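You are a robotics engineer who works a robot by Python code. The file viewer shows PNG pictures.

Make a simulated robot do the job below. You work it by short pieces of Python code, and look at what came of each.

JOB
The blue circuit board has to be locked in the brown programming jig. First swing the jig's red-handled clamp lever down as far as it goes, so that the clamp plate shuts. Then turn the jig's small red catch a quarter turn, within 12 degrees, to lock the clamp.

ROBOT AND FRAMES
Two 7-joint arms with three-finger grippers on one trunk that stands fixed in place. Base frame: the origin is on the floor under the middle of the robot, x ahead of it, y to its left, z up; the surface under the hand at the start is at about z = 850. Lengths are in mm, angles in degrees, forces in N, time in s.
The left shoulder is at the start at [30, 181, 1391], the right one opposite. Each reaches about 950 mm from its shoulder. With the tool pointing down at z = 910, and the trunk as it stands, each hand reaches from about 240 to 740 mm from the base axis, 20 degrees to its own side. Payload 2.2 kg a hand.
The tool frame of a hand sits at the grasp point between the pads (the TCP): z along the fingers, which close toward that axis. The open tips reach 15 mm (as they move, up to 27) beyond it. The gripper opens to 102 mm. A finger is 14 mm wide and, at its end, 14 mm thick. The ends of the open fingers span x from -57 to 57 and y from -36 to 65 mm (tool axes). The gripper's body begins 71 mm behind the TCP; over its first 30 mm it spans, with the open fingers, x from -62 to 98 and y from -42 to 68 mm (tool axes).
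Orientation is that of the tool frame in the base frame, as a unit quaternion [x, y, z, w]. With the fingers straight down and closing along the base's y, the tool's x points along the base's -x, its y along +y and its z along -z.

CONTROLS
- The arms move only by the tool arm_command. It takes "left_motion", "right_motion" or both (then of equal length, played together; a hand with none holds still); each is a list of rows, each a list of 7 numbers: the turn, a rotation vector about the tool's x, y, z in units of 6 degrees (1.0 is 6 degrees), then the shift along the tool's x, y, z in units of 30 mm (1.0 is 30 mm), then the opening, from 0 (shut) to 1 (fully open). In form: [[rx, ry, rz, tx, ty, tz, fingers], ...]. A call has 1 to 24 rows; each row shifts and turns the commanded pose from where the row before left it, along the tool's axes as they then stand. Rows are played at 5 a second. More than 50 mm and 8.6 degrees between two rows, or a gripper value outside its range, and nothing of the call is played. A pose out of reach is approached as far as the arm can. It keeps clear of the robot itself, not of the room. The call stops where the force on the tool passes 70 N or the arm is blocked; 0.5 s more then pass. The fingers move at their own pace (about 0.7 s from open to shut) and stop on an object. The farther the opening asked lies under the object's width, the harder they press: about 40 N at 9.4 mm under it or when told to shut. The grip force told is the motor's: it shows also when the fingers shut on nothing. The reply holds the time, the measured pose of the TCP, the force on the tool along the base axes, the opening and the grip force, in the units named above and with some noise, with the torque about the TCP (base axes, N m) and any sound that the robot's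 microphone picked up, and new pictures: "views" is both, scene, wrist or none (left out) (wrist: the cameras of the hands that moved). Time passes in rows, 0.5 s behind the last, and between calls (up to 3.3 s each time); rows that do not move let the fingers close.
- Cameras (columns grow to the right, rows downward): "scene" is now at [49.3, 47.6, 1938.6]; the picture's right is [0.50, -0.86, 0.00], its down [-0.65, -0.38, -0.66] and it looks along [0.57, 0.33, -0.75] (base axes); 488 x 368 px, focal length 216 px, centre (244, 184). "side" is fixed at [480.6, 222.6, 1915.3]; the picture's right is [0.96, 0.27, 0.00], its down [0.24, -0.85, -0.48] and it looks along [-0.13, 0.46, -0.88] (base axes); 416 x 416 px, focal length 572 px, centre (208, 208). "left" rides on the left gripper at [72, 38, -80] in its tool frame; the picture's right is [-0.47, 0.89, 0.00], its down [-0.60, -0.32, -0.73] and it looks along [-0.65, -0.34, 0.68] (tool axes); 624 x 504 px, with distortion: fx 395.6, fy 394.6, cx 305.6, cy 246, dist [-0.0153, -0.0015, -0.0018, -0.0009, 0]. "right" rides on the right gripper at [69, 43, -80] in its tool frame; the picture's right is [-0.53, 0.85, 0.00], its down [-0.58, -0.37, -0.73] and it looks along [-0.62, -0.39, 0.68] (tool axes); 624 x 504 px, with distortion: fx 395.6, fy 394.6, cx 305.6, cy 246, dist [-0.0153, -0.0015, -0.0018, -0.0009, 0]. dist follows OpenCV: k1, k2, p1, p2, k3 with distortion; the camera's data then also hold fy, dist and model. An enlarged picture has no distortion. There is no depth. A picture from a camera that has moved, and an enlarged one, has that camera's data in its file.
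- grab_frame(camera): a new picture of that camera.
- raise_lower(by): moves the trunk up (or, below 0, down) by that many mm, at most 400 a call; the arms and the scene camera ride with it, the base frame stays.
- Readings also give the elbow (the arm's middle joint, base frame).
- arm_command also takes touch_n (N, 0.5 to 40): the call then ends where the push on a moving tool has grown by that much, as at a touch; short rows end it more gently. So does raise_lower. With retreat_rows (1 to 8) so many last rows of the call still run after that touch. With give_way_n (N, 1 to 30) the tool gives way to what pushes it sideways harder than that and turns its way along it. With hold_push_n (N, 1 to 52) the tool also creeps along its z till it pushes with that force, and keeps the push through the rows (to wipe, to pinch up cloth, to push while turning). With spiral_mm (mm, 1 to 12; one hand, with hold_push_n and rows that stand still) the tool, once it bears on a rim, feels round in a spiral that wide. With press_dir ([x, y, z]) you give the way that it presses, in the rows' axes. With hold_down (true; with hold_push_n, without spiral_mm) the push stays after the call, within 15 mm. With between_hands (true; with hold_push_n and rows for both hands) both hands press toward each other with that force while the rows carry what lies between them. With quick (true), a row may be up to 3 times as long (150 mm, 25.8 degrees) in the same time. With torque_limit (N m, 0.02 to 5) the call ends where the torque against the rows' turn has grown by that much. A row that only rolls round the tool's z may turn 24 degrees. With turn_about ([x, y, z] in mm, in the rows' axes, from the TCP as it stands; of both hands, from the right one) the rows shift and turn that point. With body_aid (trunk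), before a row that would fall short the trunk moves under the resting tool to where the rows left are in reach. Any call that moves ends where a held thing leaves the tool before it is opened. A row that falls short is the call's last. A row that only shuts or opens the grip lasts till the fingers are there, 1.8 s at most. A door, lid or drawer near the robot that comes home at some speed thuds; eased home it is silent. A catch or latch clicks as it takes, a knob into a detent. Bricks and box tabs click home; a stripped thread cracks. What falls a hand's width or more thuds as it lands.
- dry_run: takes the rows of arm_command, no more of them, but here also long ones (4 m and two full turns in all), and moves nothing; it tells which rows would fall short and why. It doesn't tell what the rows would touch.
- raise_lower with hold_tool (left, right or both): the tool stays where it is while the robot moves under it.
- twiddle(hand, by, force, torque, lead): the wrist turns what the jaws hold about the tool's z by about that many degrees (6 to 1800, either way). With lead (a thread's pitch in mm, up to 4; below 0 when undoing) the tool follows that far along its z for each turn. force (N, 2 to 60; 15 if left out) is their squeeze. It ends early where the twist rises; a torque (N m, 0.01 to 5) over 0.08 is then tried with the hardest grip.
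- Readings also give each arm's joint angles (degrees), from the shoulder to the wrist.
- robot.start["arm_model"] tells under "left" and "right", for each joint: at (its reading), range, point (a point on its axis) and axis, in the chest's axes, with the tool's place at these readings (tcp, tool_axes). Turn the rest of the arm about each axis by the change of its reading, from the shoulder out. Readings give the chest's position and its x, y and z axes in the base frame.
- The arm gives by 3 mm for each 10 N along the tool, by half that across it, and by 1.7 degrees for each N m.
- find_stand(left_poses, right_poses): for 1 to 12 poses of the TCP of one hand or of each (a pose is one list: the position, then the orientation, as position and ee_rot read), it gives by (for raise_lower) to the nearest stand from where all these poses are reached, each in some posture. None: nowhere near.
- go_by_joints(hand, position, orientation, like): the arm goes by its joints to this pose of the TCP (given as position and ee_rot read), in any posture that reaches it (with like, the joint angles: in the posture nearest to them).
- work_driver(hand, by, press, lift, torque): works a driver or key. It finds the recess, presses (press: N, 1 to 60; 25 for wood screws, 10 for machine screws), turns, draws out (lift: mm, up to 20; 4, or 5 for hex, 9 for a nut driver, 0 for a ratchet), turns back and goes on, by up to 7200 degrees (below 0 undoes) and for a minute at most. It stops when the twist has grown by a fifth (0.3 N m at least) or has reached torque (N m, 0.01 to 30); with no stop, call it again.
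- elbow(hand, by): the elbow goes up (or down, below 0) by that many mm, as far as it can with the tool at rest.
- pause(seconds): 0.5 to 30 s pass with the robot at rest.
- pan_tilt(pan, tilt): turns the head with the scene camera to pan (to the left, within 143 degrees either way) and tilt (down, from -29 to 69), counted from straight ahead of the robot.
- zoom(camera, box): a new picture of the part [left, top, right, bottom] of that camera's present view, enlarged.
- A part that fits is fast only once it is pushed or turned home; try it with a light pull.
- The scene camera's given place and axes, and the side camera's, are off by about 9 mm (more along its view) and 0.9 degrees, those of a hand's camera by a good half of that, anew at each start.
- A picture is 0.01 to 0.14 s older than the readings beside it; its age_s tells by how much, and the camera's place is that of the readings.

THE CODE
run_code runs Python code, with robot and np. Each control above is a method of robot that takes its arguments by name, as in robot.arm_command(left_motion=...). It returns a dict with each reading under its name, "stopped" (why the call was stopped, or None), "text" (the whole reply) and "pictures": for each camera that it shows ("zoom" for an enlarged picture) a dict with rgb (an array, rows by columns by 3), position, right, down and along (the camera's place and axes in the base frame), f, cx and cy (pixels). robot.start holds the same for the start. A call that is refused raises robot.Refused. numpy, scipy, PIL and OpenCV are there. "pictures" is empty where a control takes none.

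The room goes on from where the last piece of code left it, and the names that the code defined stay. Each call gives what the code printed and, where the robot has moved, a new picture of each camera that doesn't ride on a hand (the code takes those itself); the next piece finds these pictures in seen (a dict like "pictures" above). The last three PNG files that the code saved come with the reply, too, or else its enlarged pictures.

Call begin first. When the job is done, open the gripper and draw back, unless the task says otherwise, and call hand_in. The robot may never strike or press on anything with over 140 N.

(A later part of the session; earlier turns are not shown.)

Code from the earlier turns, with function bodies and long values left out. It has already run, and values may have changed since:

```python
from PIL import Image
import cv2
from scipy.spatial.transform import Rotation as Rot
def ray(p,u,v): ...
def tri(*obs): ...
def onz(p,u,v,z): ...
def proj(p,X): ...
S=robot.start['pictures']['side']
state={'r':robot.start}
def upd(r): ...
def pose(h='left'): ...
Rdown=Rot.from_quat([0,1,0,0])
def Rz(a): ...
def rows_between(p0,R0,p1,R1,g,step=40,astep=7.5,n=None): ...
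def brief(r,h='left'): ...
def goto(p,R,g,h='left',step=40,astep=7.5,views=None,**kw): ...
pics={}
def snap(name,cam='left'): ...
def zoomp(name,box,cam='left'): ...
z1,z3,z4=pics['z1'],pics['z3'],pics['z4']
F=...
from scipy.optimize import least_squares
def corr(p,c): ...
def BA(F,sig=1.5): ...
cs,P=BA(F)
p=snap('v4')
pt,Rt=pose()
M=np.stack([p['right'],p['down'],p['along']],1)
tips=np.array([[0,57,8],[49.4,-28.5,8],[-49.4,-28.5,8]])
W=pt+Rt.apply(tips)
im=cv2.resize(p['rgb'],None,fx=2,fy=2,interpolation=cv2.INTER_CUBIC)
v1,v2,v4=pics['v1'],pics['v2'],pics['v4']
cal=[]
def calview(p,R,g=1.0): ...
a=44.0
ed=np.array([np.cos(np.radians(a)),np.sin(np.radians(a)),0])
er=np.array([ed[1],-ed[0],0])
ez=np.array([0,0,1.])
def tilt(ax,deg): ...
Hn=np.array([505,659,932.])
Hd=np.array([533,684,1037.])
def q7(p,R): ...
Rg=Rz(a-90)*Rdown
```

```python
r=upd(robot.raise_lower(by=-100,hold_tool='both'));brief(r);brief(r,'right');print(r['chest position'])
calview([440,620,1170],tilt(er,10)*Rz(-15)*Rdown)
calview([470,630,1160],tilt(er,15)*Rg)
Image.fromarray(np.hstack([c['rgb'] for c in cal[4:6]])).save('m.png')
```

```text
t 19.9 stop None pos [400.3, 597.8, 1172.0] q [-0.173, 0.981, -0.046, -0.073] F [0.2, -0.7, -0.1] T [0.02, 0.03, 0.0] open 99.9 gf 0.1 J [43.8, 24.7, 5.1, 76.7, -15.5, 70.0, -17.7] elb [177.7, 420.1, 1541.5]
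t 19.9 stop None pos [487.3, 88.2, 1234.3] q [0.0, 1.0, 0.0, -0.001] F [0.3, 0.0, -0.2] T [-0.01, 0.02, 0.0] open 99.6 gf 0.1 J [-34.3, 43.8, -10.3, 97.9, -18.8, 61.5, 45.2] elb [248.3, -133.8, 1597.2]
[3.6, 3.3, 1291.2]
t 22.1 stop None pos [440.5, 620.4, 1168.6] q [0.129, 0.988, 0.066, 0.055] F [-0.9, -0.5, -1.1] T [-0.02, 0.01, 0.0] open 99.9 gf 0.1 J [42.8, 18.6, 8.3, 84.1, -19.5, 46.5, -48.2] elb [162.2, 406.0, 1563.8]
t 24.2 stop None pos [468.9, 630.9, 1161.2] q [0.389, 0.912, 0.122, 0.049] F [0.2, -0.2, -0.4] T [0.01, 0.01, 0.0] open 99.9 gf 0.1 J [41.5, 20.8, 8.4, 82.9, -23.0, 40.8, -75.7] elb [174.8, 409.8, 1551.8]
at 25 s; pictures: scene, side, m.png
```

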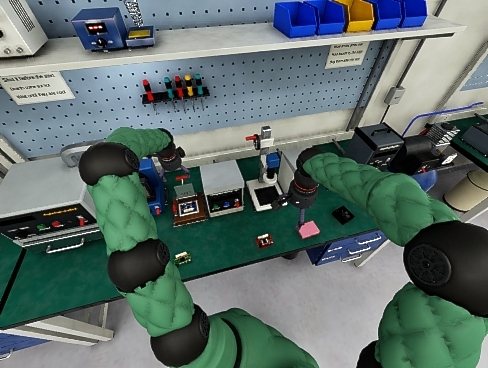

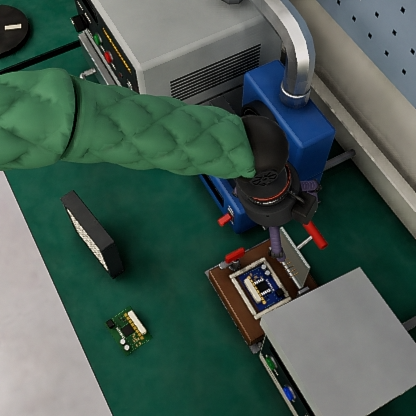

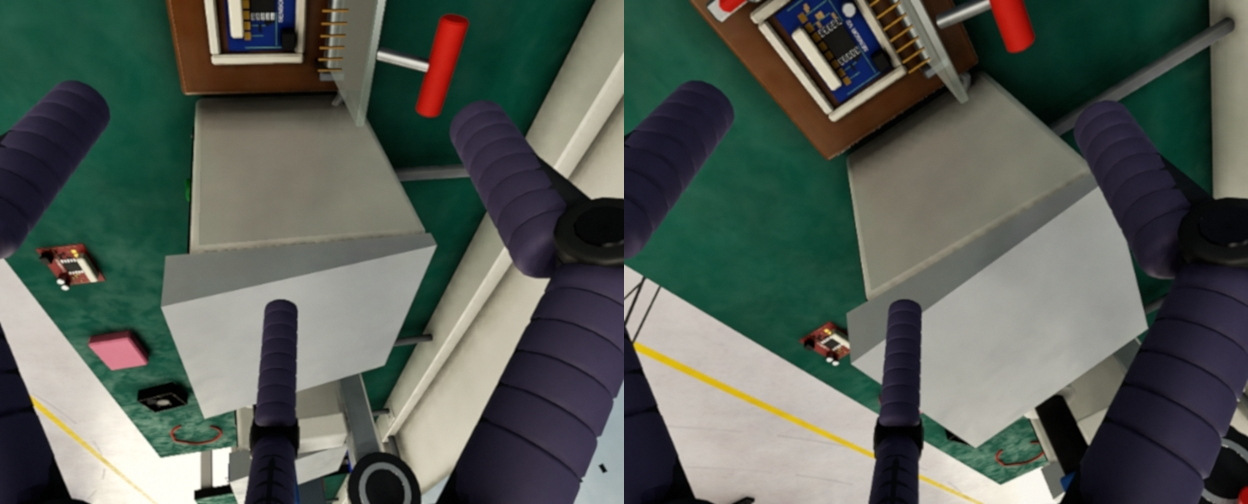

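```python
add={0:dict(plateFL=(391,201),plateFR=(183,203),frFR=(231,253),frFL=(339,253),frBR=(240,326),frBL=(338,325),cap1=(306,319),cap2=(321,319),plTR=(220,457),plTL=(346,457),tongue=(366,255),wingB=(365,329)),
1:dict(plateFL=(395,111),plateFR=(153,112),frFR=(213,176),frFL=(334,176),frBR=(225,247),frBL=(331,247),cap1=(296,242),cap2=(311,242),plTR=(211,381),plTL=(332,381),hR=(238,419),hL=(309,418),tongue=(361,187),wingB=(359,263)),
2:dict(plateFL=(412,148),frFR=(266,213),frFL=(370,200),frBR=(281,293),frBL=(378,280),cap1=(344,273),cap2=(360,271),plTL=(395,385),hL=(380,441),tongue=(388,189),wingB=(399,259),boxF=(23,310),boxFlow=(80,269)),
3:dict(frFR=(305,111),frFL=(378,25),frBR=(367,159),frBL=(437,85),cap1=(402,108),cap2=(414,96),plTR=(382,245),hR=(433,270),wingB=(428,55),boxF=(149,273),boxFlow=(168,235),boxB=(374,366),boxFR=(71,384)),
4:dict(frFR=(215,59),frBR=(301,59),plTR=(361,125),hR=(429,110),hL=(454,20),boxF=(162,305),boxB=(436,246),boxFlow=(165,256),boxFR=(202,419)),
5:dict(frFR=(209,119),frBR=(280,73),plTR=(341,101),hR=(396,45),boxF=(228,358),boxFlow=(223,315),boxFR=(353,447))}
G={k:list(v) for k,v in F.items()}
for i,d in add.items():
    for k,uv in d.items(): G.setdefault(k,[]).append((cal[i],*uv))
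G['boxF'].append((v1,56,268));G['boxB']+=[(v1,164,386),(v4,76,319)]
def BA2(F,sig=1.2,tipobs=((479,128),(78,112),(281,317))):
    keys=list(F);X0=np.array([tri(*F[k])[0] for k in keys])
    views=[];
    for k in keys:
        for p,u,v in F[k]:
            if not any(p is q for q in views): views.append(p)
    obs=[[(i,u,v) for i,k in enumerate(keys) for p,u,v in F[k] if p is q] for q in views]
    cams=['left','side','scene'];pri=np.array([3.5,3.5,3.5,.4,.4,.4]+[6,6,9,.6,.6,.6]*2);nv=len(views)
    vp=np.array([.4,.4,.4,.12,.12,.12])
    nomM=np.array([[-0.4666,-0.604,-0.646],[0.8845,-0.3186,-0.341],[0,-0.7305,0.683]])
    pn=dict(v4,position=np.array([71.6,38.2,-80]),right=nomM[:,0],down=nomM[:,1],along=nomM[:,2])
    def res(x):
        cs={n:x[6*i:6*i+6] for i,n in enumerate(cams)};dv=x[20:20+6*nv].reshape(-1,6);X=x[20+6*nv:].reshape(-1,3);out=[]
        for j,q in enumerate(views):
            o=np.array(obs[j]);out.append(((proj(corr(q,cs[q['cam']]+dv[j]),X[o[:,0].astype(int)])-o[:,1:])/sig).ravel())
        rr=57+x[18];zz=8+x[19]
        T=np.array([[0,rr,zz],[.866*rr,-rr/2,zz],[-.866*rr,-rr/2,zz]])
        out.append(((proj(corr(pn,cs['left']),T)-np.array(tipobs))/3).ravel())
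        return np.concatenate(out+[x[:18]/pri,x[18:20]/1.5,(dv/vp).ravel()])
    s=least_squares(res,np.concatenate([np.zeros(20+6*nv),X0.ravel()]),loss='soft_l1')
    cs={n:s.x[6*i:6*i+6] for i,n in enumerate(cams)}
    n=sum(2*len(o) for o in obs)
    print(cs,s.x[18:20],'rms',np.sqrt(np.mean(s.fun[:n]**2))*sig,'tips',s.fun[n:n+6]*3);print(s.x[20:20+6*nv].reshape(-1,6))
    return cs,dict(zip(keys,s.x[20+6*nv:].reshape(-1,3)))
cs,P=BA2(G)
O=np.array([505,659,0.])
def J(X): return np.array([(X-O)@ed,(X-O)@er,X[2]])
for k in P: print(k,P[k],J(P[k]))
for a_,b_ in [('hL','hR'),('plTL','plTR'),('hingeL','hingeR'),('frFL','frFR'),('frBL','frBR'),('plateFL','plateFR')]:
    d=P[b_]-P[a_];print(a_,b_,np.linalg.norm(d),np.degrees(np.arctan2(d[1],d[0])),d[2])
zoomp('s1',[0,55,95,120],'scene');zoomp('s2',[310,30,390,85],'scene');
```

```text
Traceback (most recent call last):
  File "code14", line 35, in <module>
    cs,P=BA2(G)
         ~~~^^^
  File "code14", line 30, in BA2
    s=least_squares(res,np.concatenate([np.zeros(20+6*nv),X0.ravel()]),loss='soft_l1')
  File "code14", line 25, in res
    o=np.array(obs[j]);out.append(((proj(corr(q,cs[q['cam']]+dv[j]),X[o[:,0].astype(int)])-o[:,1:])/sig).ravel())
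                                                   ~^^^^^^^
KeyError: 'cam'
at 25 s; pictures: none, as the robot has not moved
```

```python
v4['cam']='left'
cs,P=BA2(G)
O=np.array([505,659,0.])
def J(X): return np.array([(X-O)@ed,(X-O)@er,X[2]])
for k in P: print(k,P[k],J(P[k]))
for a_,b_ in [('hL','hR'),('plTL','plTR'),('hingeL','hingeR'),('frFL','frFR'),('frBL','frBR'),('plateFL','plateFR')]:
    d=P[b_]-P[a_];print(a_,b_,np.linalg.norm(d),np.degrees(np.arctan2(d[1],d[0])),d[2])
zoomp('s1',[0,55,95,120],'scene');zoomp('s2',[310,30,390,85],'scene');
```

```text
{'left': array([ 7.38,  1.22,  1.16,  0.03, -0.05, -0.33]), 'side': array([-2.22,  0.64, -0.62,  0.19, -0.25, -0.02]), 'scene': array([ 1.04,  0.27,  1.56, -0.49,  0.13, -0.11])} [0.87 1.62] rms 1.5117293082292027 tips [-0.63  1.75 -1.96  1.59  0.19 -2.09]
[[-0.1  -0.31  0.14  0.19 -0.15  0.09]
 [ 0.12  0.05  0.3  -0.07  0.27 -0.36]
 [ 0.16  0.01 -0.08 -0.    0.06  0.12]
 [-0.01  0.   -0.    0.01 -0.01 -0.  ]
 [ 0.    0.    0.   -0.02  0.01 -0.  ]
 [ 0.09  0.12 -0.2  -0.06  0.03 -0.02]
 [-0.05 -0.32 -0.07  0.13 -0.04  0.04]
 [-0.07 -0.01  0.19 -0.   -0.01 -0.11]
 [ 0.21 -0.   -0.16  0.04  0.06  0.06]
 [-0.01  0.02  0.1  -0.02  0.01  0.02]
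 [ 0.09 -0.08 -0.06  0.01  0.02 -0.03]
 [-0.25  0.16 -0.11 -0.02 -0.24 -0.01]
 [ 0.01  0.13 -0.02 -0.07 -0.   -0.03]]
hR [ 552.58  669.25 1027.52] [  41.34   25.68 1027.52]
hL [ 514.1   708.84 1026.13] [  41.17  -29.54 1026.13]
plTR [ 537.45  629.96 1013.75] [   3.17   43.44 1013.75]
plTL [ 474.92  693.73 1013.29] [   2.49  -45.88 1013.29]
rodb [ 512.5   667.7  1004.41] [  11.44   -1.05 1004.41]
hingeR [534.01 627.5  919.34] [ -1.01  42.82 919.34]
hingeL [471.53 689.47 919.91] [ -2.91 -45.17 919.91]
frFR [469.89 558.93 892.52] [-94.77  47.6  892.52]
frFL [403.52 625.37 893.38] [-96.36 -46.3  893.38]
frBR [523.48 612.35 895.81] [-19.12  46.39 895.81]
frBL [456.58 677.87 897.71] [-21.72 -47.21 897.71]
cap1 [469.7  647.8  904.03] [-33.17 -16.46 904.03]
cap2 [459.89 657.44 904.4 ] [-33.53 -30.22 904.4 ]
tongue [381.15 626.25 925.45] [-111.84  -62.48  925.45]
wingF [391.98 638.55 944.6 ] [-95.51 -63.8  944.6 ]
wingB [416.22 661.44 951.27] [-62.17 -63.43 951.27]
baseFR [471.54 516.94 890.99] [-122.75   78.94  890.99]
baseFL [361.62 629.16 888.47] [-123.87  -78.14  888.47]
baseBL [475.07 741.35 892.61] [ 35.67 -80.02 892.61]
plateFL [347.93 637.37 851.6 ] [-128.02  -93.55  851.6 ]
plateFR [480.21 503.48 854.52] [-125.86   94.65  854.52]
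boxF [ 480.9   492.8  1104.46] [-132.79  102.81 1104.46]
boxFlow [ 479.59  492.94 1068.06] [-133.63  101.81 1068.06]
boxB [ 608.35  622.92 1079.74] [  49.28   97.75 1079.74]
boxFR [ 605.48  372.59 1112.11] [-126.68  275.82 1112.11]
hL hR 55.23014693188255 -45.81525491670208 1.3984405627113574
plTL plTR 89.31891883037274 -45.56212198108654 0.4624574682657112
hingeL hingeR 88.00503696555897 -44.76705362097225 -0.5736698003958054
frFL frFR 93.91614604828816 -45.03130881568193 -0.862917346576296
frBL frBR 93.6625986581859 -44.40468037262908 -1.9065531109590665
plateFL plateFR 188.23931790931428 -45.3442235435235 2.916158004626709
at 25 s; pictures: s1.png, s2.png
```

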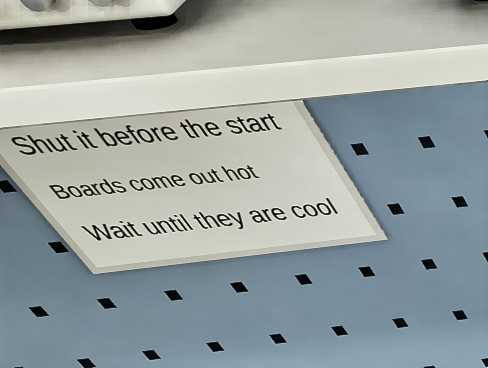

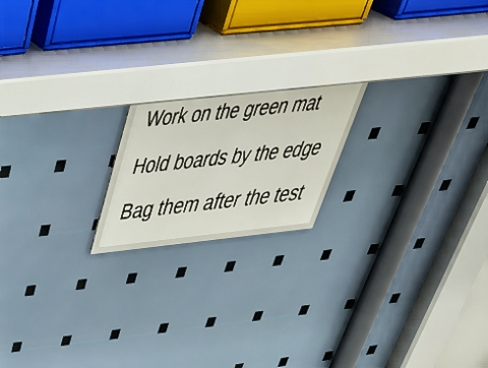

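```python
a=44.8
ed=np.array([np.cos(np.radians(a)),np.sin(np.radians(a)),0]);er=np.array([ed[1],-ed[0],0]);Rg=Rz(a-90)*Rdown
for k in P: print(k,J(P[k]))
def grip(g,n=2,h='left'):
    r=upd(robot.arm_command(**{h+'_motion':[[0,0,0,0,0,0,g]]*n}));brief(r,h);return r
fi={}
for g in [0.45,0.25,0.0]:
    grip(g);fi[g]=robot.grab_frame(camera='left')['pictures']['left'];fi[g]['tool']=pose();fi[g]['open']=state['r']['left_opening']
    if g==0.25: zoomp('f_side',[230,140,350,290],'side')
grip(0.45)
Image.fromarray(np.hstack([fi[g]['rgb'] for g in fi])).save('m.png')
```

```text
hR [  40.98   26.25 1027.52]
hL [  41.57  -28.96 1026.13]
plTR [   2.56   43.48 1013.75]
plTL [   3.13  -45.84 1013.29]
rodb [  11.45   -0.89 1004.41]
hingeR [ -1.61  42.8  919.34]
hingeL [ -2.28 -45.2  919.91]
frFR [-95.42  46.27 892.52]
frFL [-95.7  -47.64 893.38]
frBR [-19.76  46.12 895.81]
frBL [-21.06 -47.51 897.71]
cap1 [-32.94 -16.92 904.03]
cap2 [-33.11 -30.68 904.4 ]
tongue [-110.96  -64.03  925.45]
wingF [-94.61 -65.13 944.6 ]
wingB [-61.27 -64.29 951.27]
baseFR [-123.84   77.22  890.99]
baseFL [-122.76  -79.86  888.47]
baseBL [ 36.79 -79.52 892.61]
plateFL [-126.7   -95.33  851.6 ]
plateFR [-127.17   92.89  854.52]
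boxF [-134.21  100.94 1104.46]
boxFlow [-135.04   99.93 1068.06]
boxB [  47.91   98.43 1079.74]
boxFR [-130.51  274.03 1112.11]
t 26.6 stop None pos [468.9, 630.9, 1160.9] q [0.387, 0.912, 0.125, 0.052] F [-0.3, -0.7, 0.2] T [-0.03, -0.02, -0.03] open 43.8 gf 0.1 J [41.6, 20.6, 8.5, 83.2, -22.9, 40.3, -75.6] elb [170.6, 409.1, 1550.1]
t 27.6 stop None pos [469.8, 631.7, 1161.6] q [0.387, 0.912, 0.124, 0.052] F [0.0, -0.1, -0.4] T [0.03, 0.02, 0.01] open 23.9 gf 0.0 J [41.6, 20.8, 8.4, 83.0, -22.8, 40.5, -75.8] elb [174.7, 408.1, 1549.0]
t 28.6 stop None pos [469.3, 632.0, 1161.5] q [0.387, 0.913, 0.122, 0.051] F [0.6, -0.3, -1.2] T [-0.02, 0.01, -0.03] open 0.0 gf 40.1 J [41.7, 20.8, 8.4, 82.9, -22.7, 40.6, -75.9] elb [174.7, 408.1, 1549.0]
t 29.8 stop None pos [469.9, 632.1, 1161.4] q [0.388, 0.913, 0.12, 0.05] F [-0.2, 0.0, -0.5] T [-0.03, 0.01, -0.02] open 44.1 gf 0.2 J [41.7, 21.0, 8.3, 82.7, -22.5, 40.9, -76.0] elb [171.5, 412.3, 1548.0]
at 30 s; pictures: scene, side, f_side.png, m.png
```

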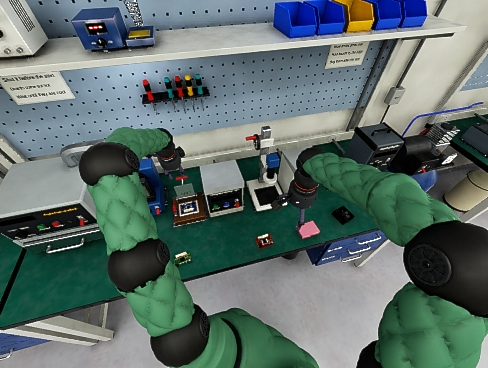

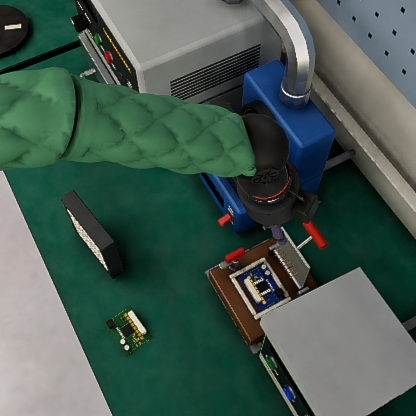

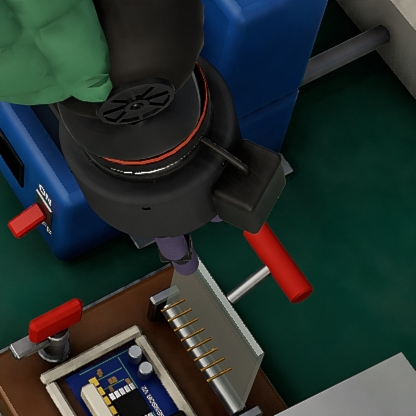

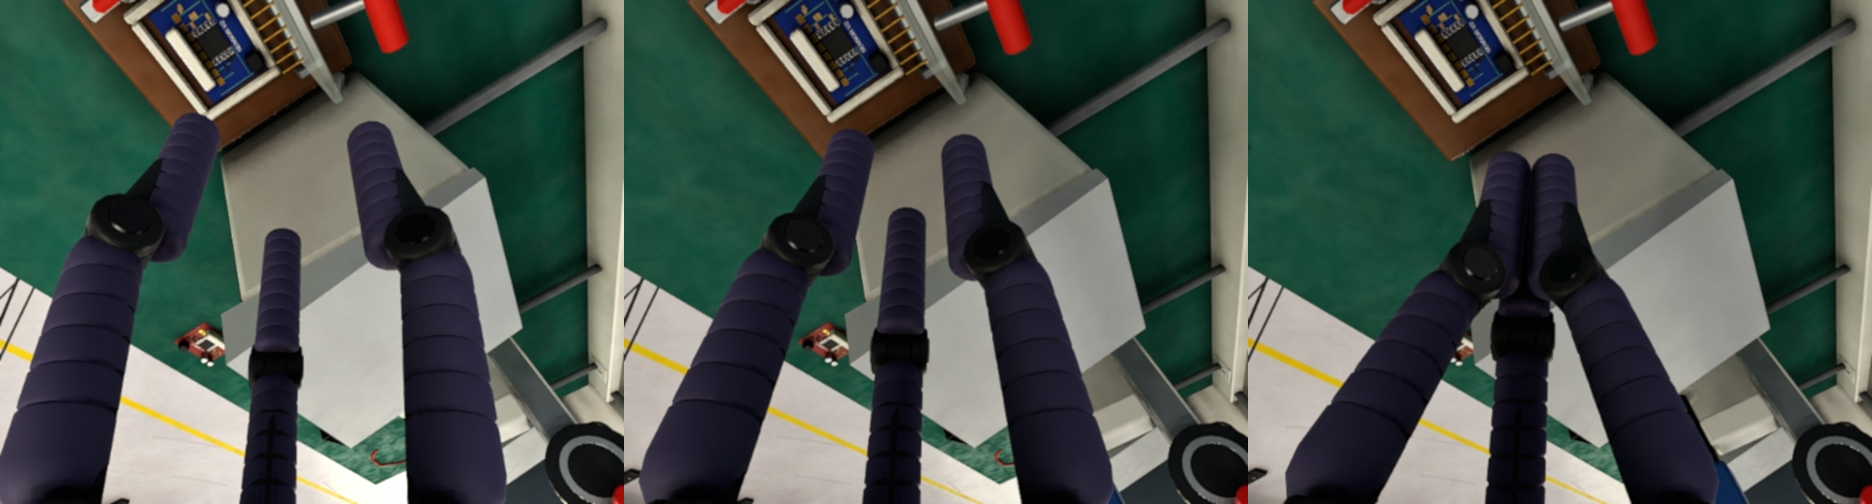

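```python
tp={0.45:[(371,144),(195,138),(282,247)],0.25:[(963-624,156),(850-624,151),(906-624,226)],0.0:[(1553-1248,174),(1509-1248,172)]}
for g,uv in tp.items():
    q=corr(fi[g],cs['left']);pt,Rt=fi[g]['tool']
    for (u,v),az in zip(uv,[90,-30,210]):
        o,d=ray(q,u,v);o=Rt.inv().apply(o-pt);d=Rt.inv().apply(d)
        rr=fi[g]['open']/2+7.5;c=rr*np.array([np.cos(np.radians(az)),np.sin(np.radians(az))])
        s=(c-o[:2])@d[:2]/(d[:2]@d[:2]);X=o+s*d
        print(g,az,X,'expected xy',c)
def W(d,r,z): return O+d*ed+r*er+z*ez
def circ(c,u,v,rad,n=32): return np.array([c+rad*(np.cos(t)*u+np.sin(t)*v) for t in np.linspace(0,2*np.pi,n)])
def overlay(p,curves,sc=2,col=(255,255,0)):
    q=corr(p,cs[p.get('cam','left')]);im=cv2.resize(p['rgb'],None,fx=sc,fy=sc,interpolation=cv2.INTER_CUBIC)
    for c in curves: cv2.polylines(im,[np.round((proj(q,c)+.5)*sc-.5).astype(np.int32)],False,col,1)
    return im
curves=[circ(W(41.3,r_,1026.8),ed,ez,7.5) for r_ in (-29,26.3)]+[circ(W(-1,r_,917),ed,ez,6) for r_ in (-45.2,42.8)]+[circ(W(-79,-64,z_),ed,er,10) for z_ in (891,918)]
Image.fromarray(overlay(cal[4],curves)[:500,300:1100]).save('o1.png')
Image.fromarray(overlay(z3,curves)).save('o2.png');Image.fromarray(overlay(z4,curves)).save('o3.png')
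```

```text
0.45 90 [-0.37 31.22 22.81] expected xy [ 0.  29.4]
0.45 -30 [ 25.09 -14.44  23.25] expected xy [ 25.46 -14.7 ]
0.45 210 [-25.9  -14.01  21.02] expected xy [-25.46 -14.7 ]
0.25 90 [-0.09 19.7  23.56] expected xy [ 0.   19.45]
0.25 -30 [ 17.51 -10.33  23.48] expected xy [16.84 -9.72]
0.25 210 [-16.59 -10.13  21.6 ] expected xy [-16.84  -9.73]
0.0 90 [-0.19  7.85 21.62] expected xy [0.  7.5]
0.0 -30 [ 6.82 -4.16 21.74] expected xy [ 6.5  -3.75]
at 30 s; pictures: o1.png, o2.png, o3.png
```

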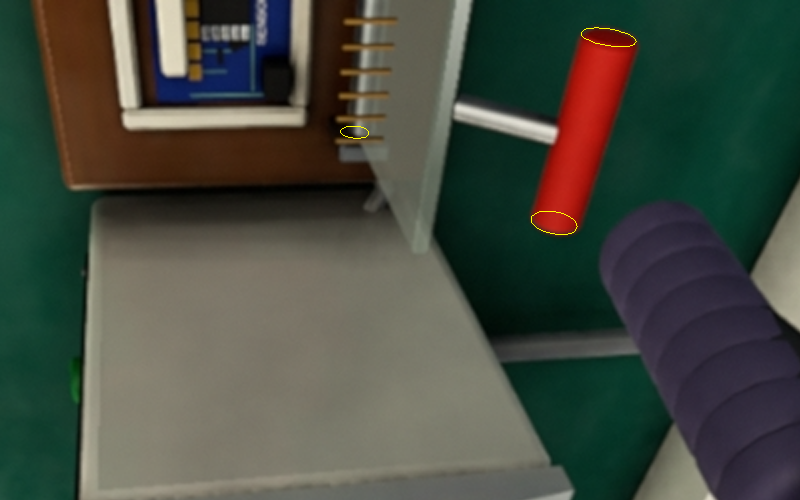

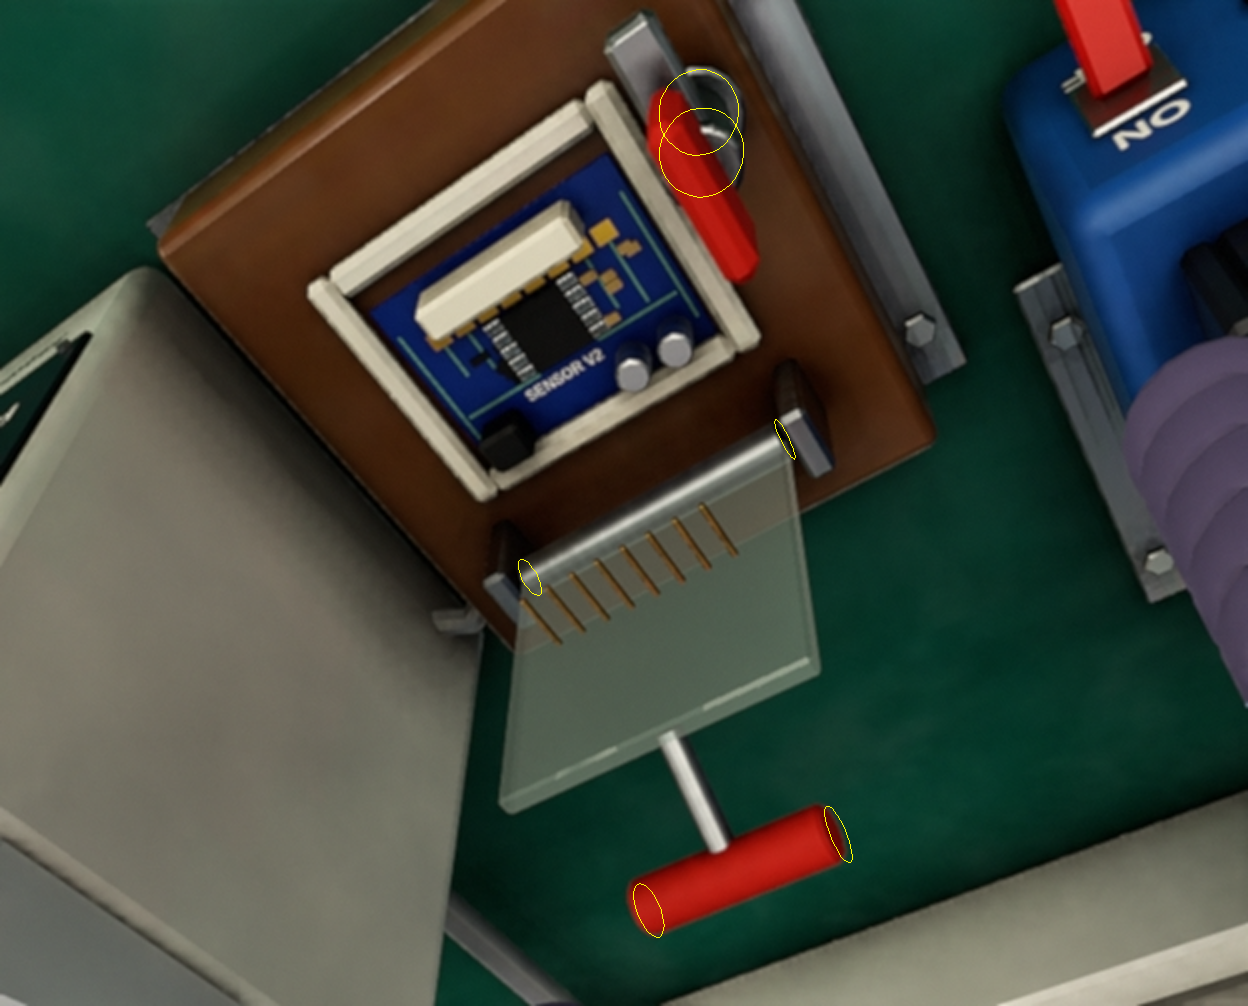

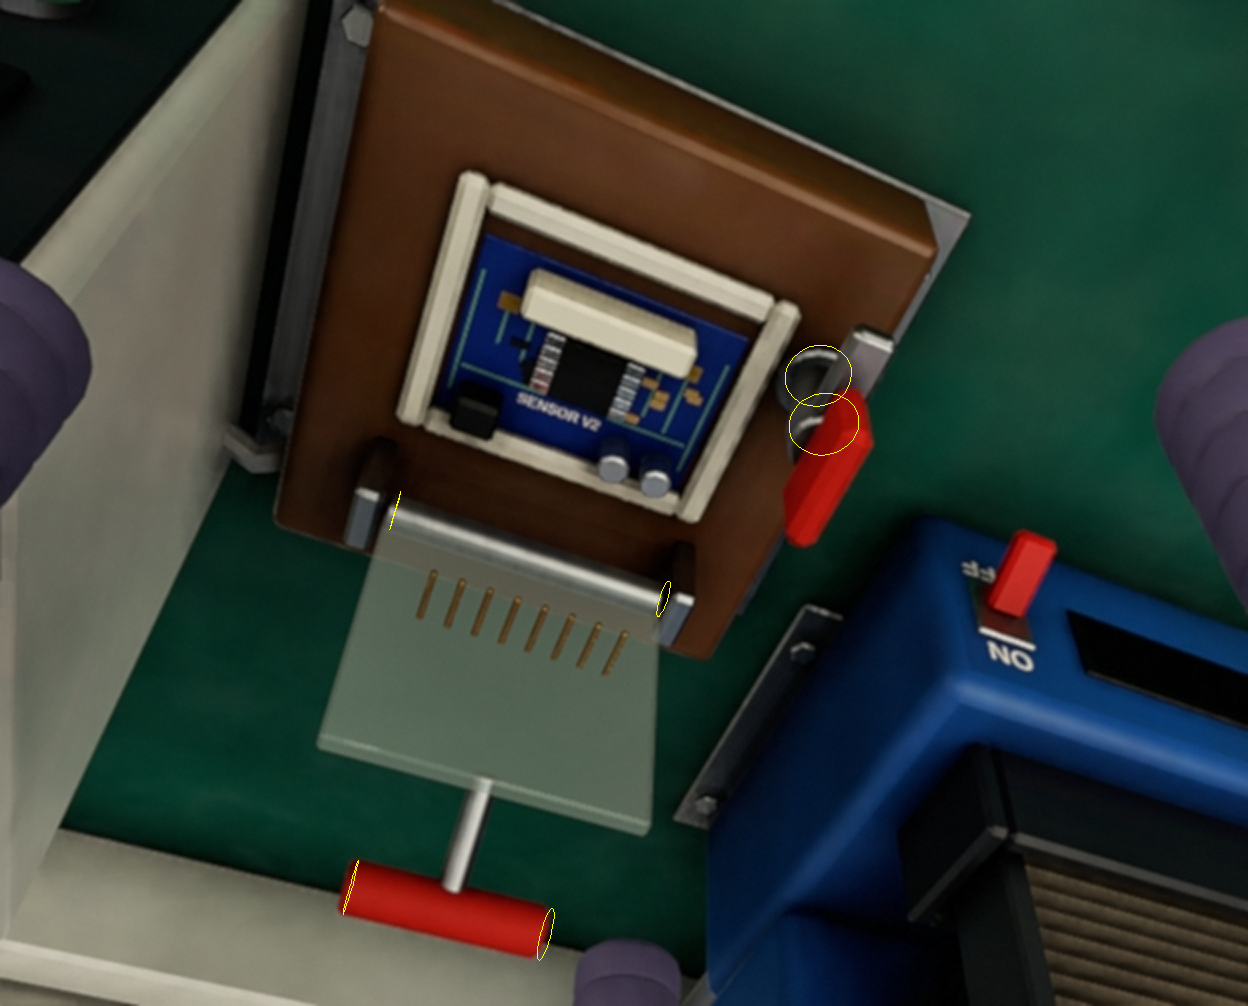

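```python
Hn=W(-1,-1.4,917);Hd=W(41.3,-1.4,1026.8)
hold=np.array([0,5,13.])
def arcpose(th,t):
    c=Hn+tilt(er,th).apply(Hd-Hn);R=tilt(er,t)*Rg
    return c-R.apply(hold),R
print(J(Hn+tilt(er,92).apply(Hd-Hn)))
pg,Rg0=arcpose(0,5)
p0,R0=pose()
rows=rows_between(p0,R0,pg,Rg0,.45);pp,RR=pg,Rg0
for th in range(10,101,10):
    p1,R1=arcpose(th,5+th*0.42);rows+=rows_between(pp,RR,p1,R1,.45);pp,RR=p1,R1
print(robot.dry_run(left_motion=rows)['text'])
goto(pg-Rg0.apply([0,0,60]),Rg0,.45,step=25)
goto(pg-Rg0.apply([0,0,30]),Rg0,.45,step=10,touch_n=5)
print(pg-Rg0.apply([0,0,30]))
p=snap('g1');p['cam']='left'
Image.fromarray(overlay(p,curves)).save('g1.png')
```

```text
[-112.21   -1.4   955.44]
left hand would fall short: row 14 (row 14: joint 3, 5 at its end (1 is at the shoulder); short by 11.0 mm and 2.0 degrees; another posture of the arm reaches the last pose; with body_aid the robot looks for a place from which the rows are in reach)
t 31.2 stop None pos [524.8, 682.0, 1098.4] q [0.386, 0.921, 0.041, 0.016] F [0.3, 0.6, 0.1] T [0.02, -0.02, 0.03] open 44.6 gf 0.1 J [42.8, 47.4, 0.0, 52.7, -16.6, 61.5, -83.3] elb [250.7, 451.8, 1434.3]
t 32.8 stop None pos [527.5, 681.8, 1070.7] q [0.383, 0.923, 0.04, 0.016] F [0.6, -0.4, -0.1] T [0.05, 0.01, -0.02] open 43.7 gf 0.0 J [43.3, 49.8, 0.8, 51.7, -16.9, 59.3, -82.6] elb [255.8, 452.6, 1418.8]
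[ 527.13  682.94 1069.2 ]
at 33 s; pictures: scene, side, g1.png
```

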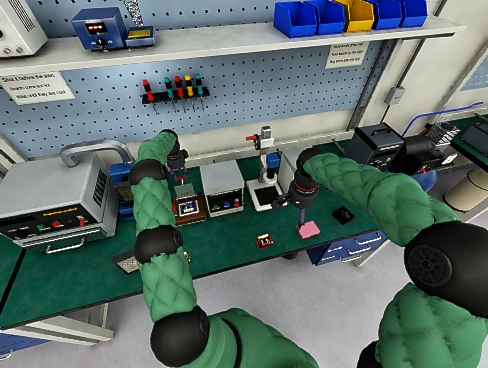

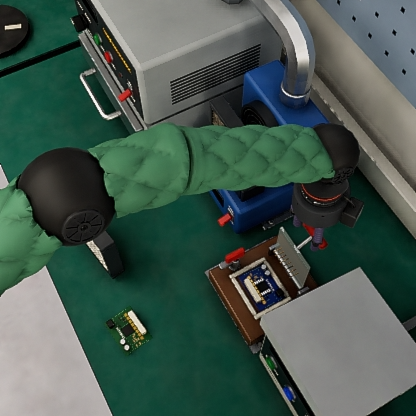

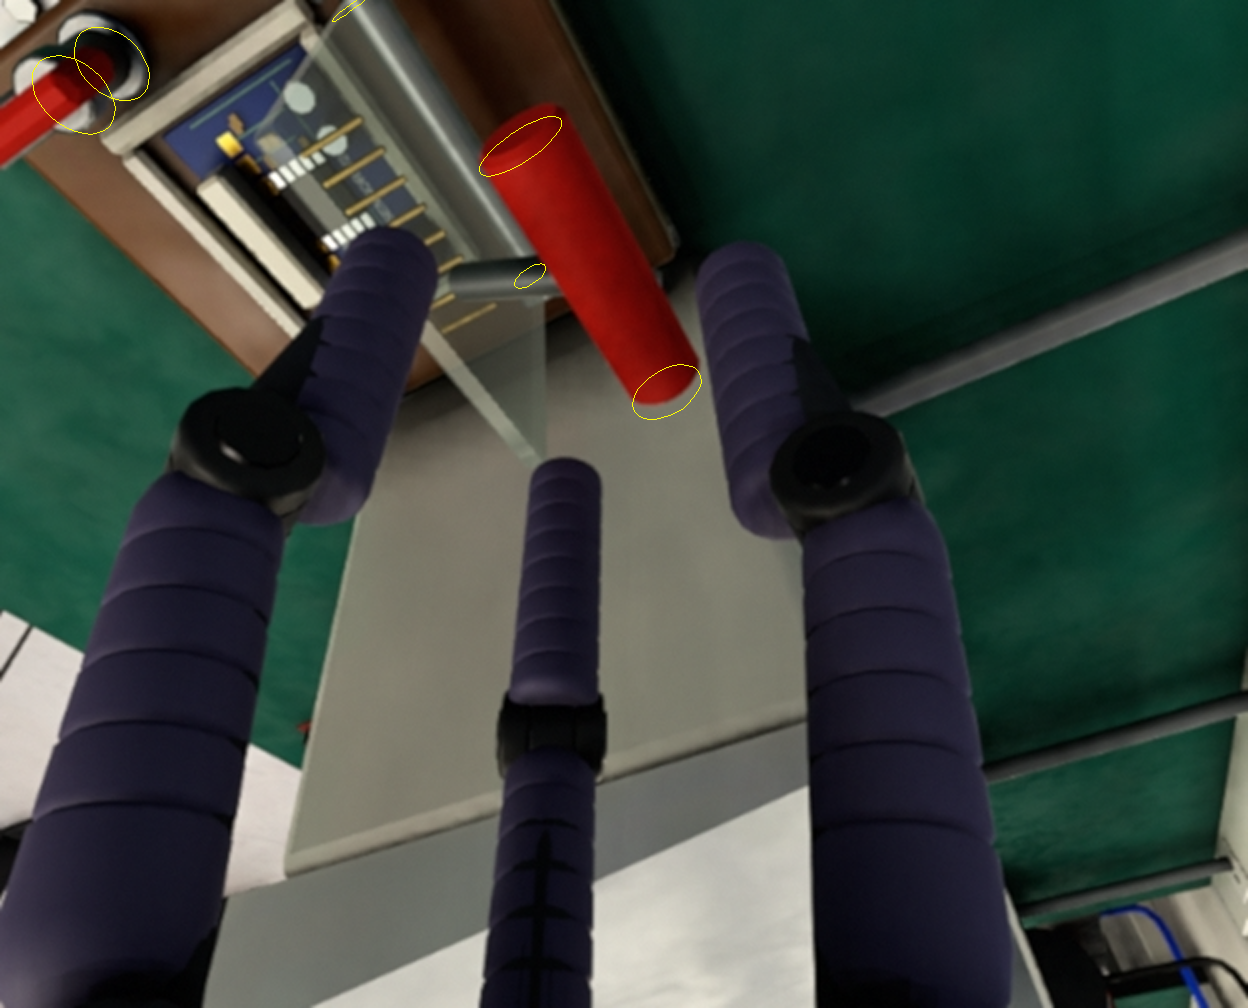

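```python
g1=pics['g1']
def ctri(*o): return tri(*[(corr(p,cs[p['cam']]),u,v) for p,u,v in o])
for o in [[(g1,260,68),(cal[4],454,19),(z3,415,417),(z4,272,465),(z1,352,455)],[(g1,331.5,188),(cal[4],427,111),(z3,320,454),(z4,174,443),(z1,254,456)]]:
    X,e=ctri(*o);print(J(X),e)
p0,R0=pose()
for t0,t1 in [(5,35),(5,30),(5,20)]:
    pp,RR=p0,R0;rows=[]
    for th in range(0,101,10):
        p1,R1=arcpose(th,t0+(t1-t0)*th/92);rows+=rows_between(pp,RR,p1,R1,.45);pp,RR=p1,R1
    print(t1,len(rows),robot.dry_run(left_motion=rows)['text'])
```

```text
[  41.52  -28.93 1026.7 ] [1.2, 0.4, 1.9, 0.9, 1.9]
[  41.66   26.2  1026.58] [2.7, 0.3, 2.4, 0.6, 2.1]
35 11 every row is in reach
30 11 every row is in reach
20 11 every row is in reach
at 33 s; pictures: scene, side
```

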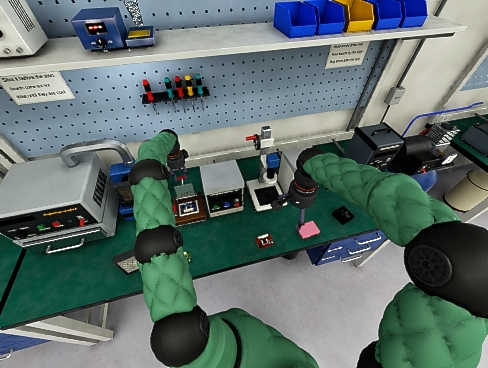

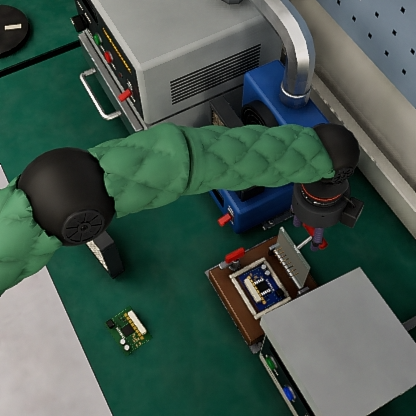

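```python
Hn=W(-1,-2.0,917);Hd=W(41.5,-2.0,1026.5)
pg,Rg0=arcpose(0,5)
r=goto(pg,Rg0,.45,step=8,touch_n=4);print(pg)
if not r['stopped']:
    grip(.32);grip(.26);grip(.21,3)
p=snap('g2');p['cam']='left'
Image.fromarray(overlay(p,curves)).save('g2.png')
```

```text
t 34.6 stop None pos [527.5, 685.1, 1038.2] q [0.382, 0.923, 0.043, 0.018] F [0.2, -1.0, 0.1] T [0.01, -0.02, 0.02] open 43.7 gf 0.2 J [44.2, 52.6, 1.4, 50.2, -16.8, 57.0, -83.0] elb [260.7, 456.2, 1399.6]
[ 528.7   685.35 1039.01]
t 35.5 stop None pos [528.6, 685.7, 1037.8] q [0.382, 0.923, 0.042, 0.017] F [-0.2, -0.2, 0.5] T [0.01, 0.04, -0.01] open 30.0 gf 0.1 J [44.2, 53.0, 1.2, 49.7, -16.7, 57.4, -83.2] elb [264.3, 459.5, 1394.5]
t 36.6 stop None pos [528.6, 685.3, 1037.9] q [0.382, 0.923, 0.041, 0.018] F [-0.2, 0.2, -0.4] T [-0.01, 0.02, 0.02] open 24.9 gf 0.1 J [44.2, 53.1, 1.1, 49.5, -16.7, 57.6, -83.2] elb [264.3, 459.5, 1394.5]
t 37.7 stop None pos [527.4, 685.3, 1036.5] q [0.383, 0.923, 0.042, 0.019] F [1.4, -0.9, 0.1] T [0.04, -0.03, -0.01] open 22.8 gf 12.2 J [44.2, 52.8, 1.4, 50.0, -16.6, 57.1, -83.2] elb [262.8, 457.7, 1395.1]
at 38 s; pictures: scene, side, g2.png
```

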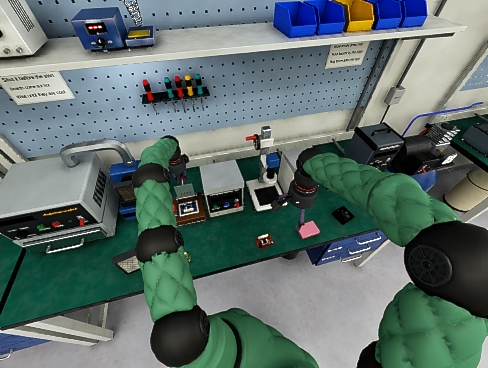

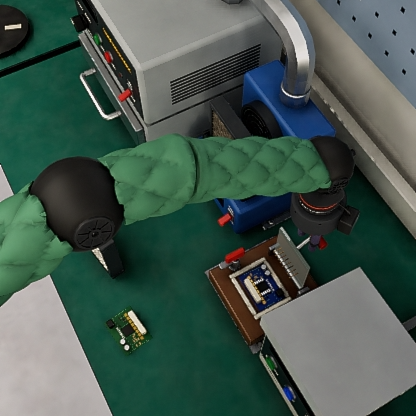

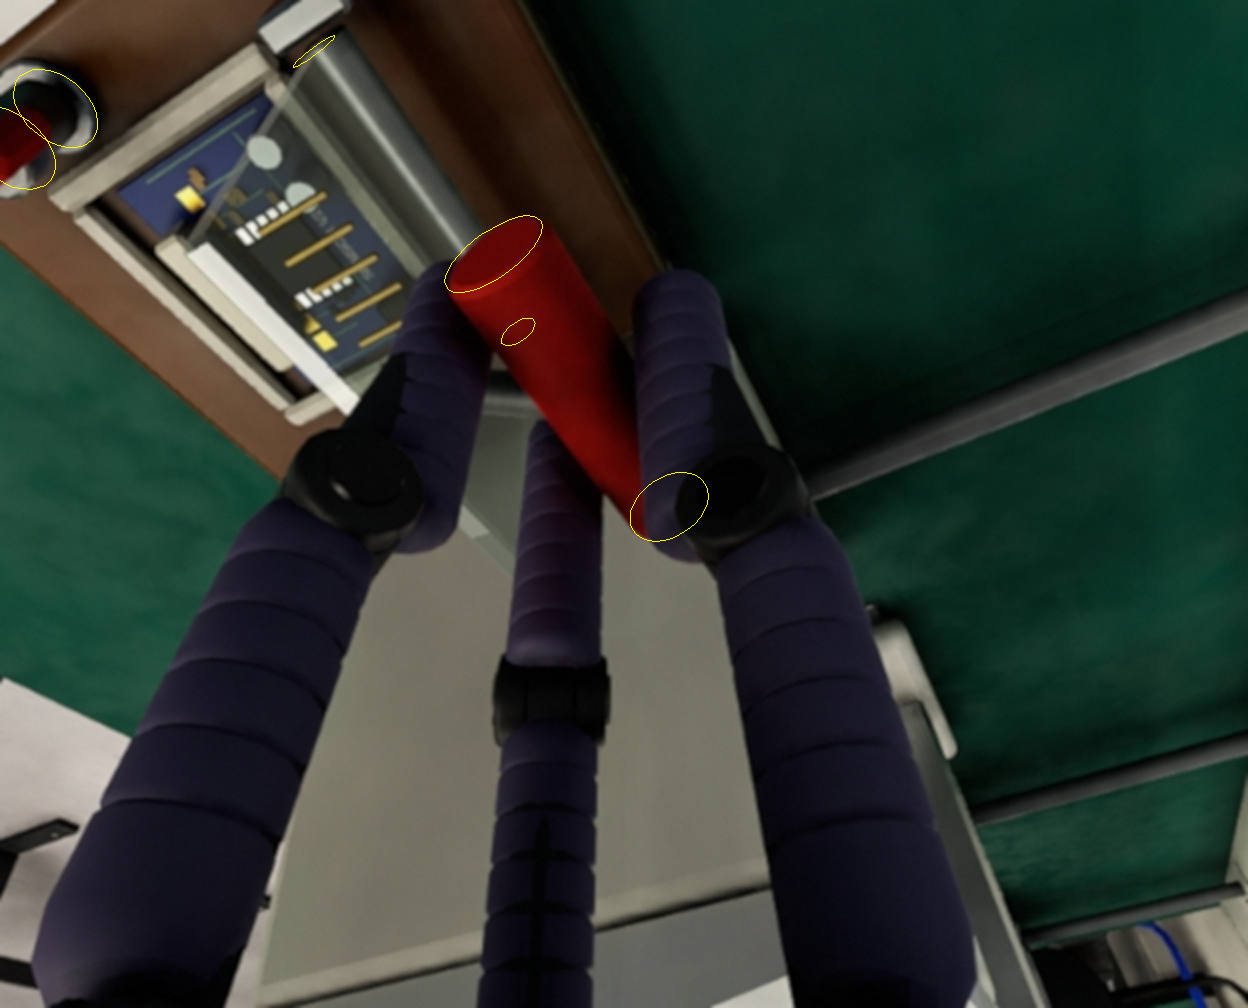

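```python
def tsch(th): return 5+30*th/92
def arc(th0,th1,g,dth=3,**kw):
    pp,RR=pose();rows=[]
    n=max(1,int(round(abs(th1-th0)/dth)))
    for th in np.linspace(th0,th1,n+1)[1:]:
        p1,R1=arcpose(th,tsch(th));rows+=rows_between(pp,RR,p1,R1,g,n=1);pp,RR=p1,R1
    r=upd(robot.arm_command(left_motion=rows,**kw));brief(r)
    pt,Rt=pose();c=J(pt+Rt.apply(hold))-J(Hn);f=np.array(r['left_wrist_force'])
    print('  handle',c,'rad',np.hypot(c[0],c[2]),'ang',np.degrees(np.arctan2(c[2],-c[0])),'F jig',f@ed,f@er,f[2]);
    for l in r['text'].split('\n'):
        if 'sound' in l or 'hear' in l: print(l)
    return r
r=arc(0,15,.21,touch_n=15)
if not r['stopped']: r=arc(15,30,.21,touch_n=15)
snap('g3');print(r['text'])
```

```text
t 39.8 stop None pos [504.1, 663.6, 1045.6] q [0.383, 0.92, 0.078, 0.031] F [-2.5, 3.3, -10.2] T [-0.06, 0.04, 0.08] open 22.8 gf 12.0 J [44.0, 40.2, 7.7, 65.4, -20.4, 44.0, -78.4] elb [237.1, 447.3, 1451.8]
  handle [ 10.71  -1.93 116.62] rad 117.10979468155617 ang 95.2454382335802 F jig 0.5513660515385598 -4.103168955479505 -10.2
t 41.5 stop None pos [486.5, 642.9, 1044.8] q [0.38, 0.916, 0.12, 0.051] F [-3.8, 6.8, -9.5] T [0.05, -0.02, 0.21] open 22.8 gf 12.5 J [44.2, 31.3, 13.2, 76.6, -26.0, 31.5, -72.3] elb [213.0, 440.7, 1484.7]
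  handle [-15.28   0.4  116.53] rad 117.53188993385787 ang 82.52935725919835 F jig 2.095143828913664 -7.502691006310002 -9.5
clock: 41.5
left_position: [486.5, 642.9, 1044.8]
left_ee_rot: [0.38, 0.916, 0.12, 0.051]
left_wrist_force: [-3.8, 6.8, -9.5]
left_torque: [0.05, -0.02, 0.21]
left_opening: 22.8
left_gripper_force: 12.5
left_joint angles: [44.2, 31.3, 13.2, 76.6, -26.0, 31.5, -72.3]
left_elbow: [213.0, 440.7, 1484.7]
right_position: [487.1, 88.5, 1233.8]
right_ee_rot: [0.0, 1.0, 0.0, -0.001]
right_wrist_force: [0.3, -0.2, -0.2]
right_torque: [-0.01, -0.03, -0.02]
right_opening: 99.6
right_gripper_force: 0.1
right_joint angles: [-34.2, 43.5, -10.2, 98.1, -18.8, 61.4, 45.1]
right_elbow: [247.8, -133.1, 1601.2]
left joints allow a turn about the tool's z of: [100.0, -250.0]
trunk travel left (down, up): [-375.0, 165.0]
chest position: [3.8, 4.4, 1292.1]
chest axes: [[1.0, 0.0, -0.0032], [0.0, 1.0, -0.004], [0.0032, 0.0039, 1.0]]
head pan, tilt: [30.2, 48.7]
at 41 s; pictures: scene, side, g3.png
```

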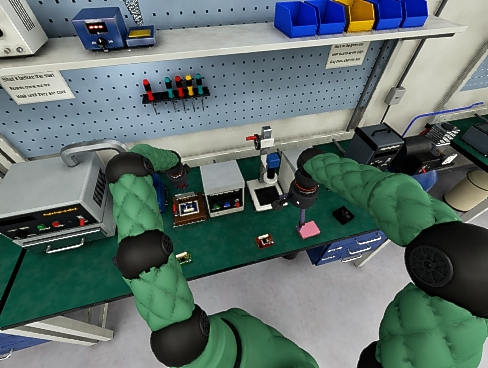

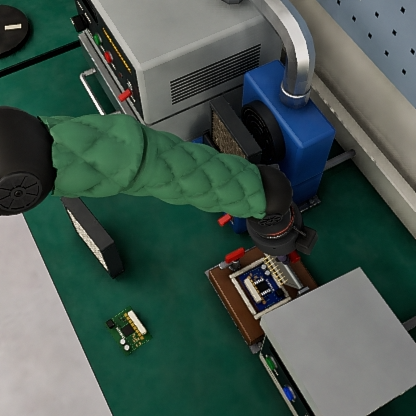

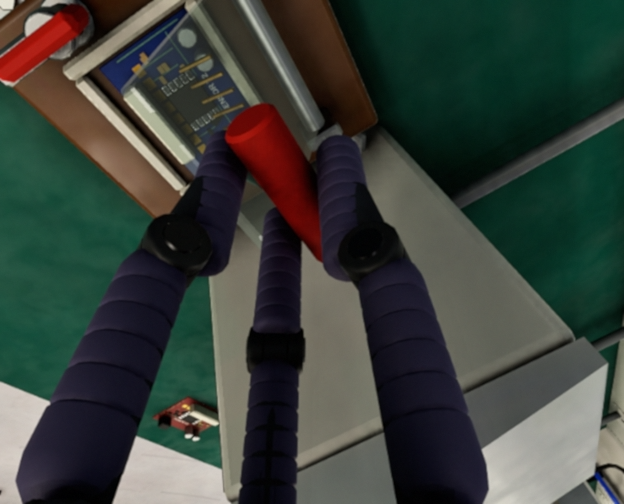

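```python
u=(Hd-Hn)/np.linalg.norm(Hd-Hn);Hd=Hd-2.0*u
r=arc(30,48,.21,touch_n=15)
if not r['stopped']: r=arc(48,66,.21,touch_n=15)
snap('g4');
```

```text
t 43.6 stop None pos [460.0, 616.5, 1034.0] q [0.378, 0.908, 0.166, 0.07] F [-1.2, 5.6, -3.9] T [0.05, -0.06, 0.13] open 23.4 gf 13.1 J [44.8, 22.4, 21.9, 85.2, -41.4, 18.9, -57.0] elb [193.7, 425.8, 1503.3]
  handle [-51.59   0.47 106.62] rad 118.44413548472626 ang 64.1764142729863 F jig 3.0944666919523045 -4.8191571765608305 -3.9
t 45.8 stop None pos [437.5, 594.8, 1010.1] q [0.374, 0.897, 0.216, 0.089] F [-2.5, 1.1, 2.0] T [0.09, -0.12, 0.09] open 22.6 gf 12.7 J [46.0, 7.4, 49.7, 76.9, -71.4, 11.5, -28.0] elb [166.5, 406.5, 1482.4]
  handle [-81.77  -0.02  83.79] rad 117.08023194601101 ang 45.6995618085462 F jig -0.9988292103813482 -2.5421133350991596 2.0
at 46 s; pictures: scene, side, g4.png
```

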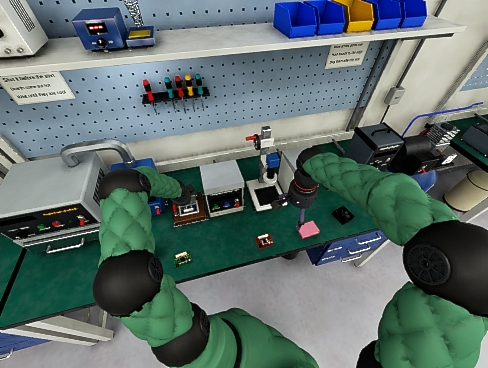

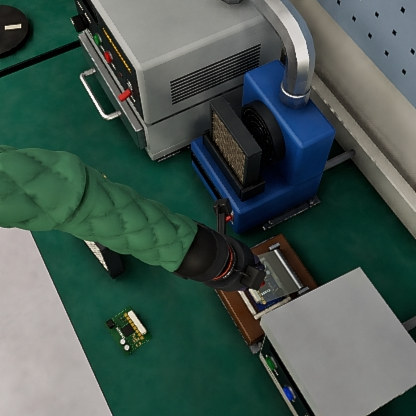

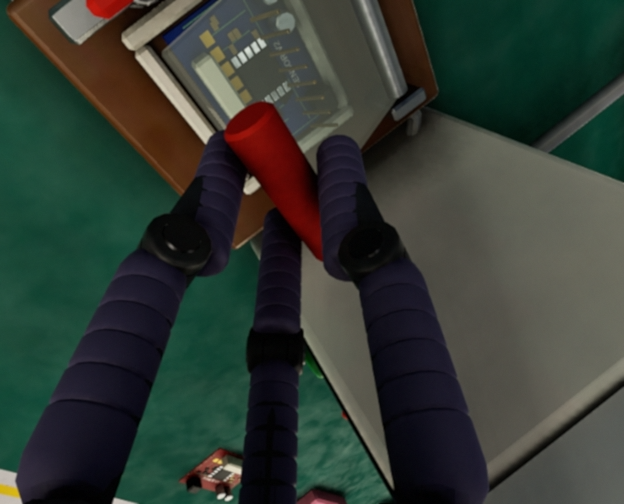

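```python
def tsch(th): return 26.5
r=arc(66,80,.21,touch_n=10,dth=2.5)
if not r['stopped']: r=arc(80,88,.21,touch_n=8,dth=1.5)
snap('g5');
```

```text
t 47.4 stop None pos [424.8, 582.4, 986.1] q [0.373, 0.9, 0.21, 0.086] F [-2.3, 1.6, 1.0] T [0.07, -0.03, 0.04] open 22.6 gf 12.4 J [46.7, 4.8, 58.0, 72.7, -75.9, 11.0, -23.7] elb [168.5, 400.5, 1468.0]
  handle [-99.65  -0.21  59.65] rad 116.14005466894056 ang 30.902730846947055 F jig -0.5045979580922466 -2.755971861374701 1.0
t 49.0 stop None pos [420.8, 576.2, 970.2] q [0.375, 0.898, 0.212, 0.089] F [-1.6, 0.9, 0.4] T [0.04, -0.14, 0.06] open 22.6 gf 12.4 J [47.3, 3.2, 64.0, 68.9, -79.0, 10.1, -21.1] elb [165.5, 392.8, 1454.5]
  handle [-106.8     1.46   43.81] rad 115.43744281467204 ang 22.304792903543877 F jig -0.5011423894911985 -1.7660283988246204 0.4
at 49 s; pictures: scene, side, g5.png
```

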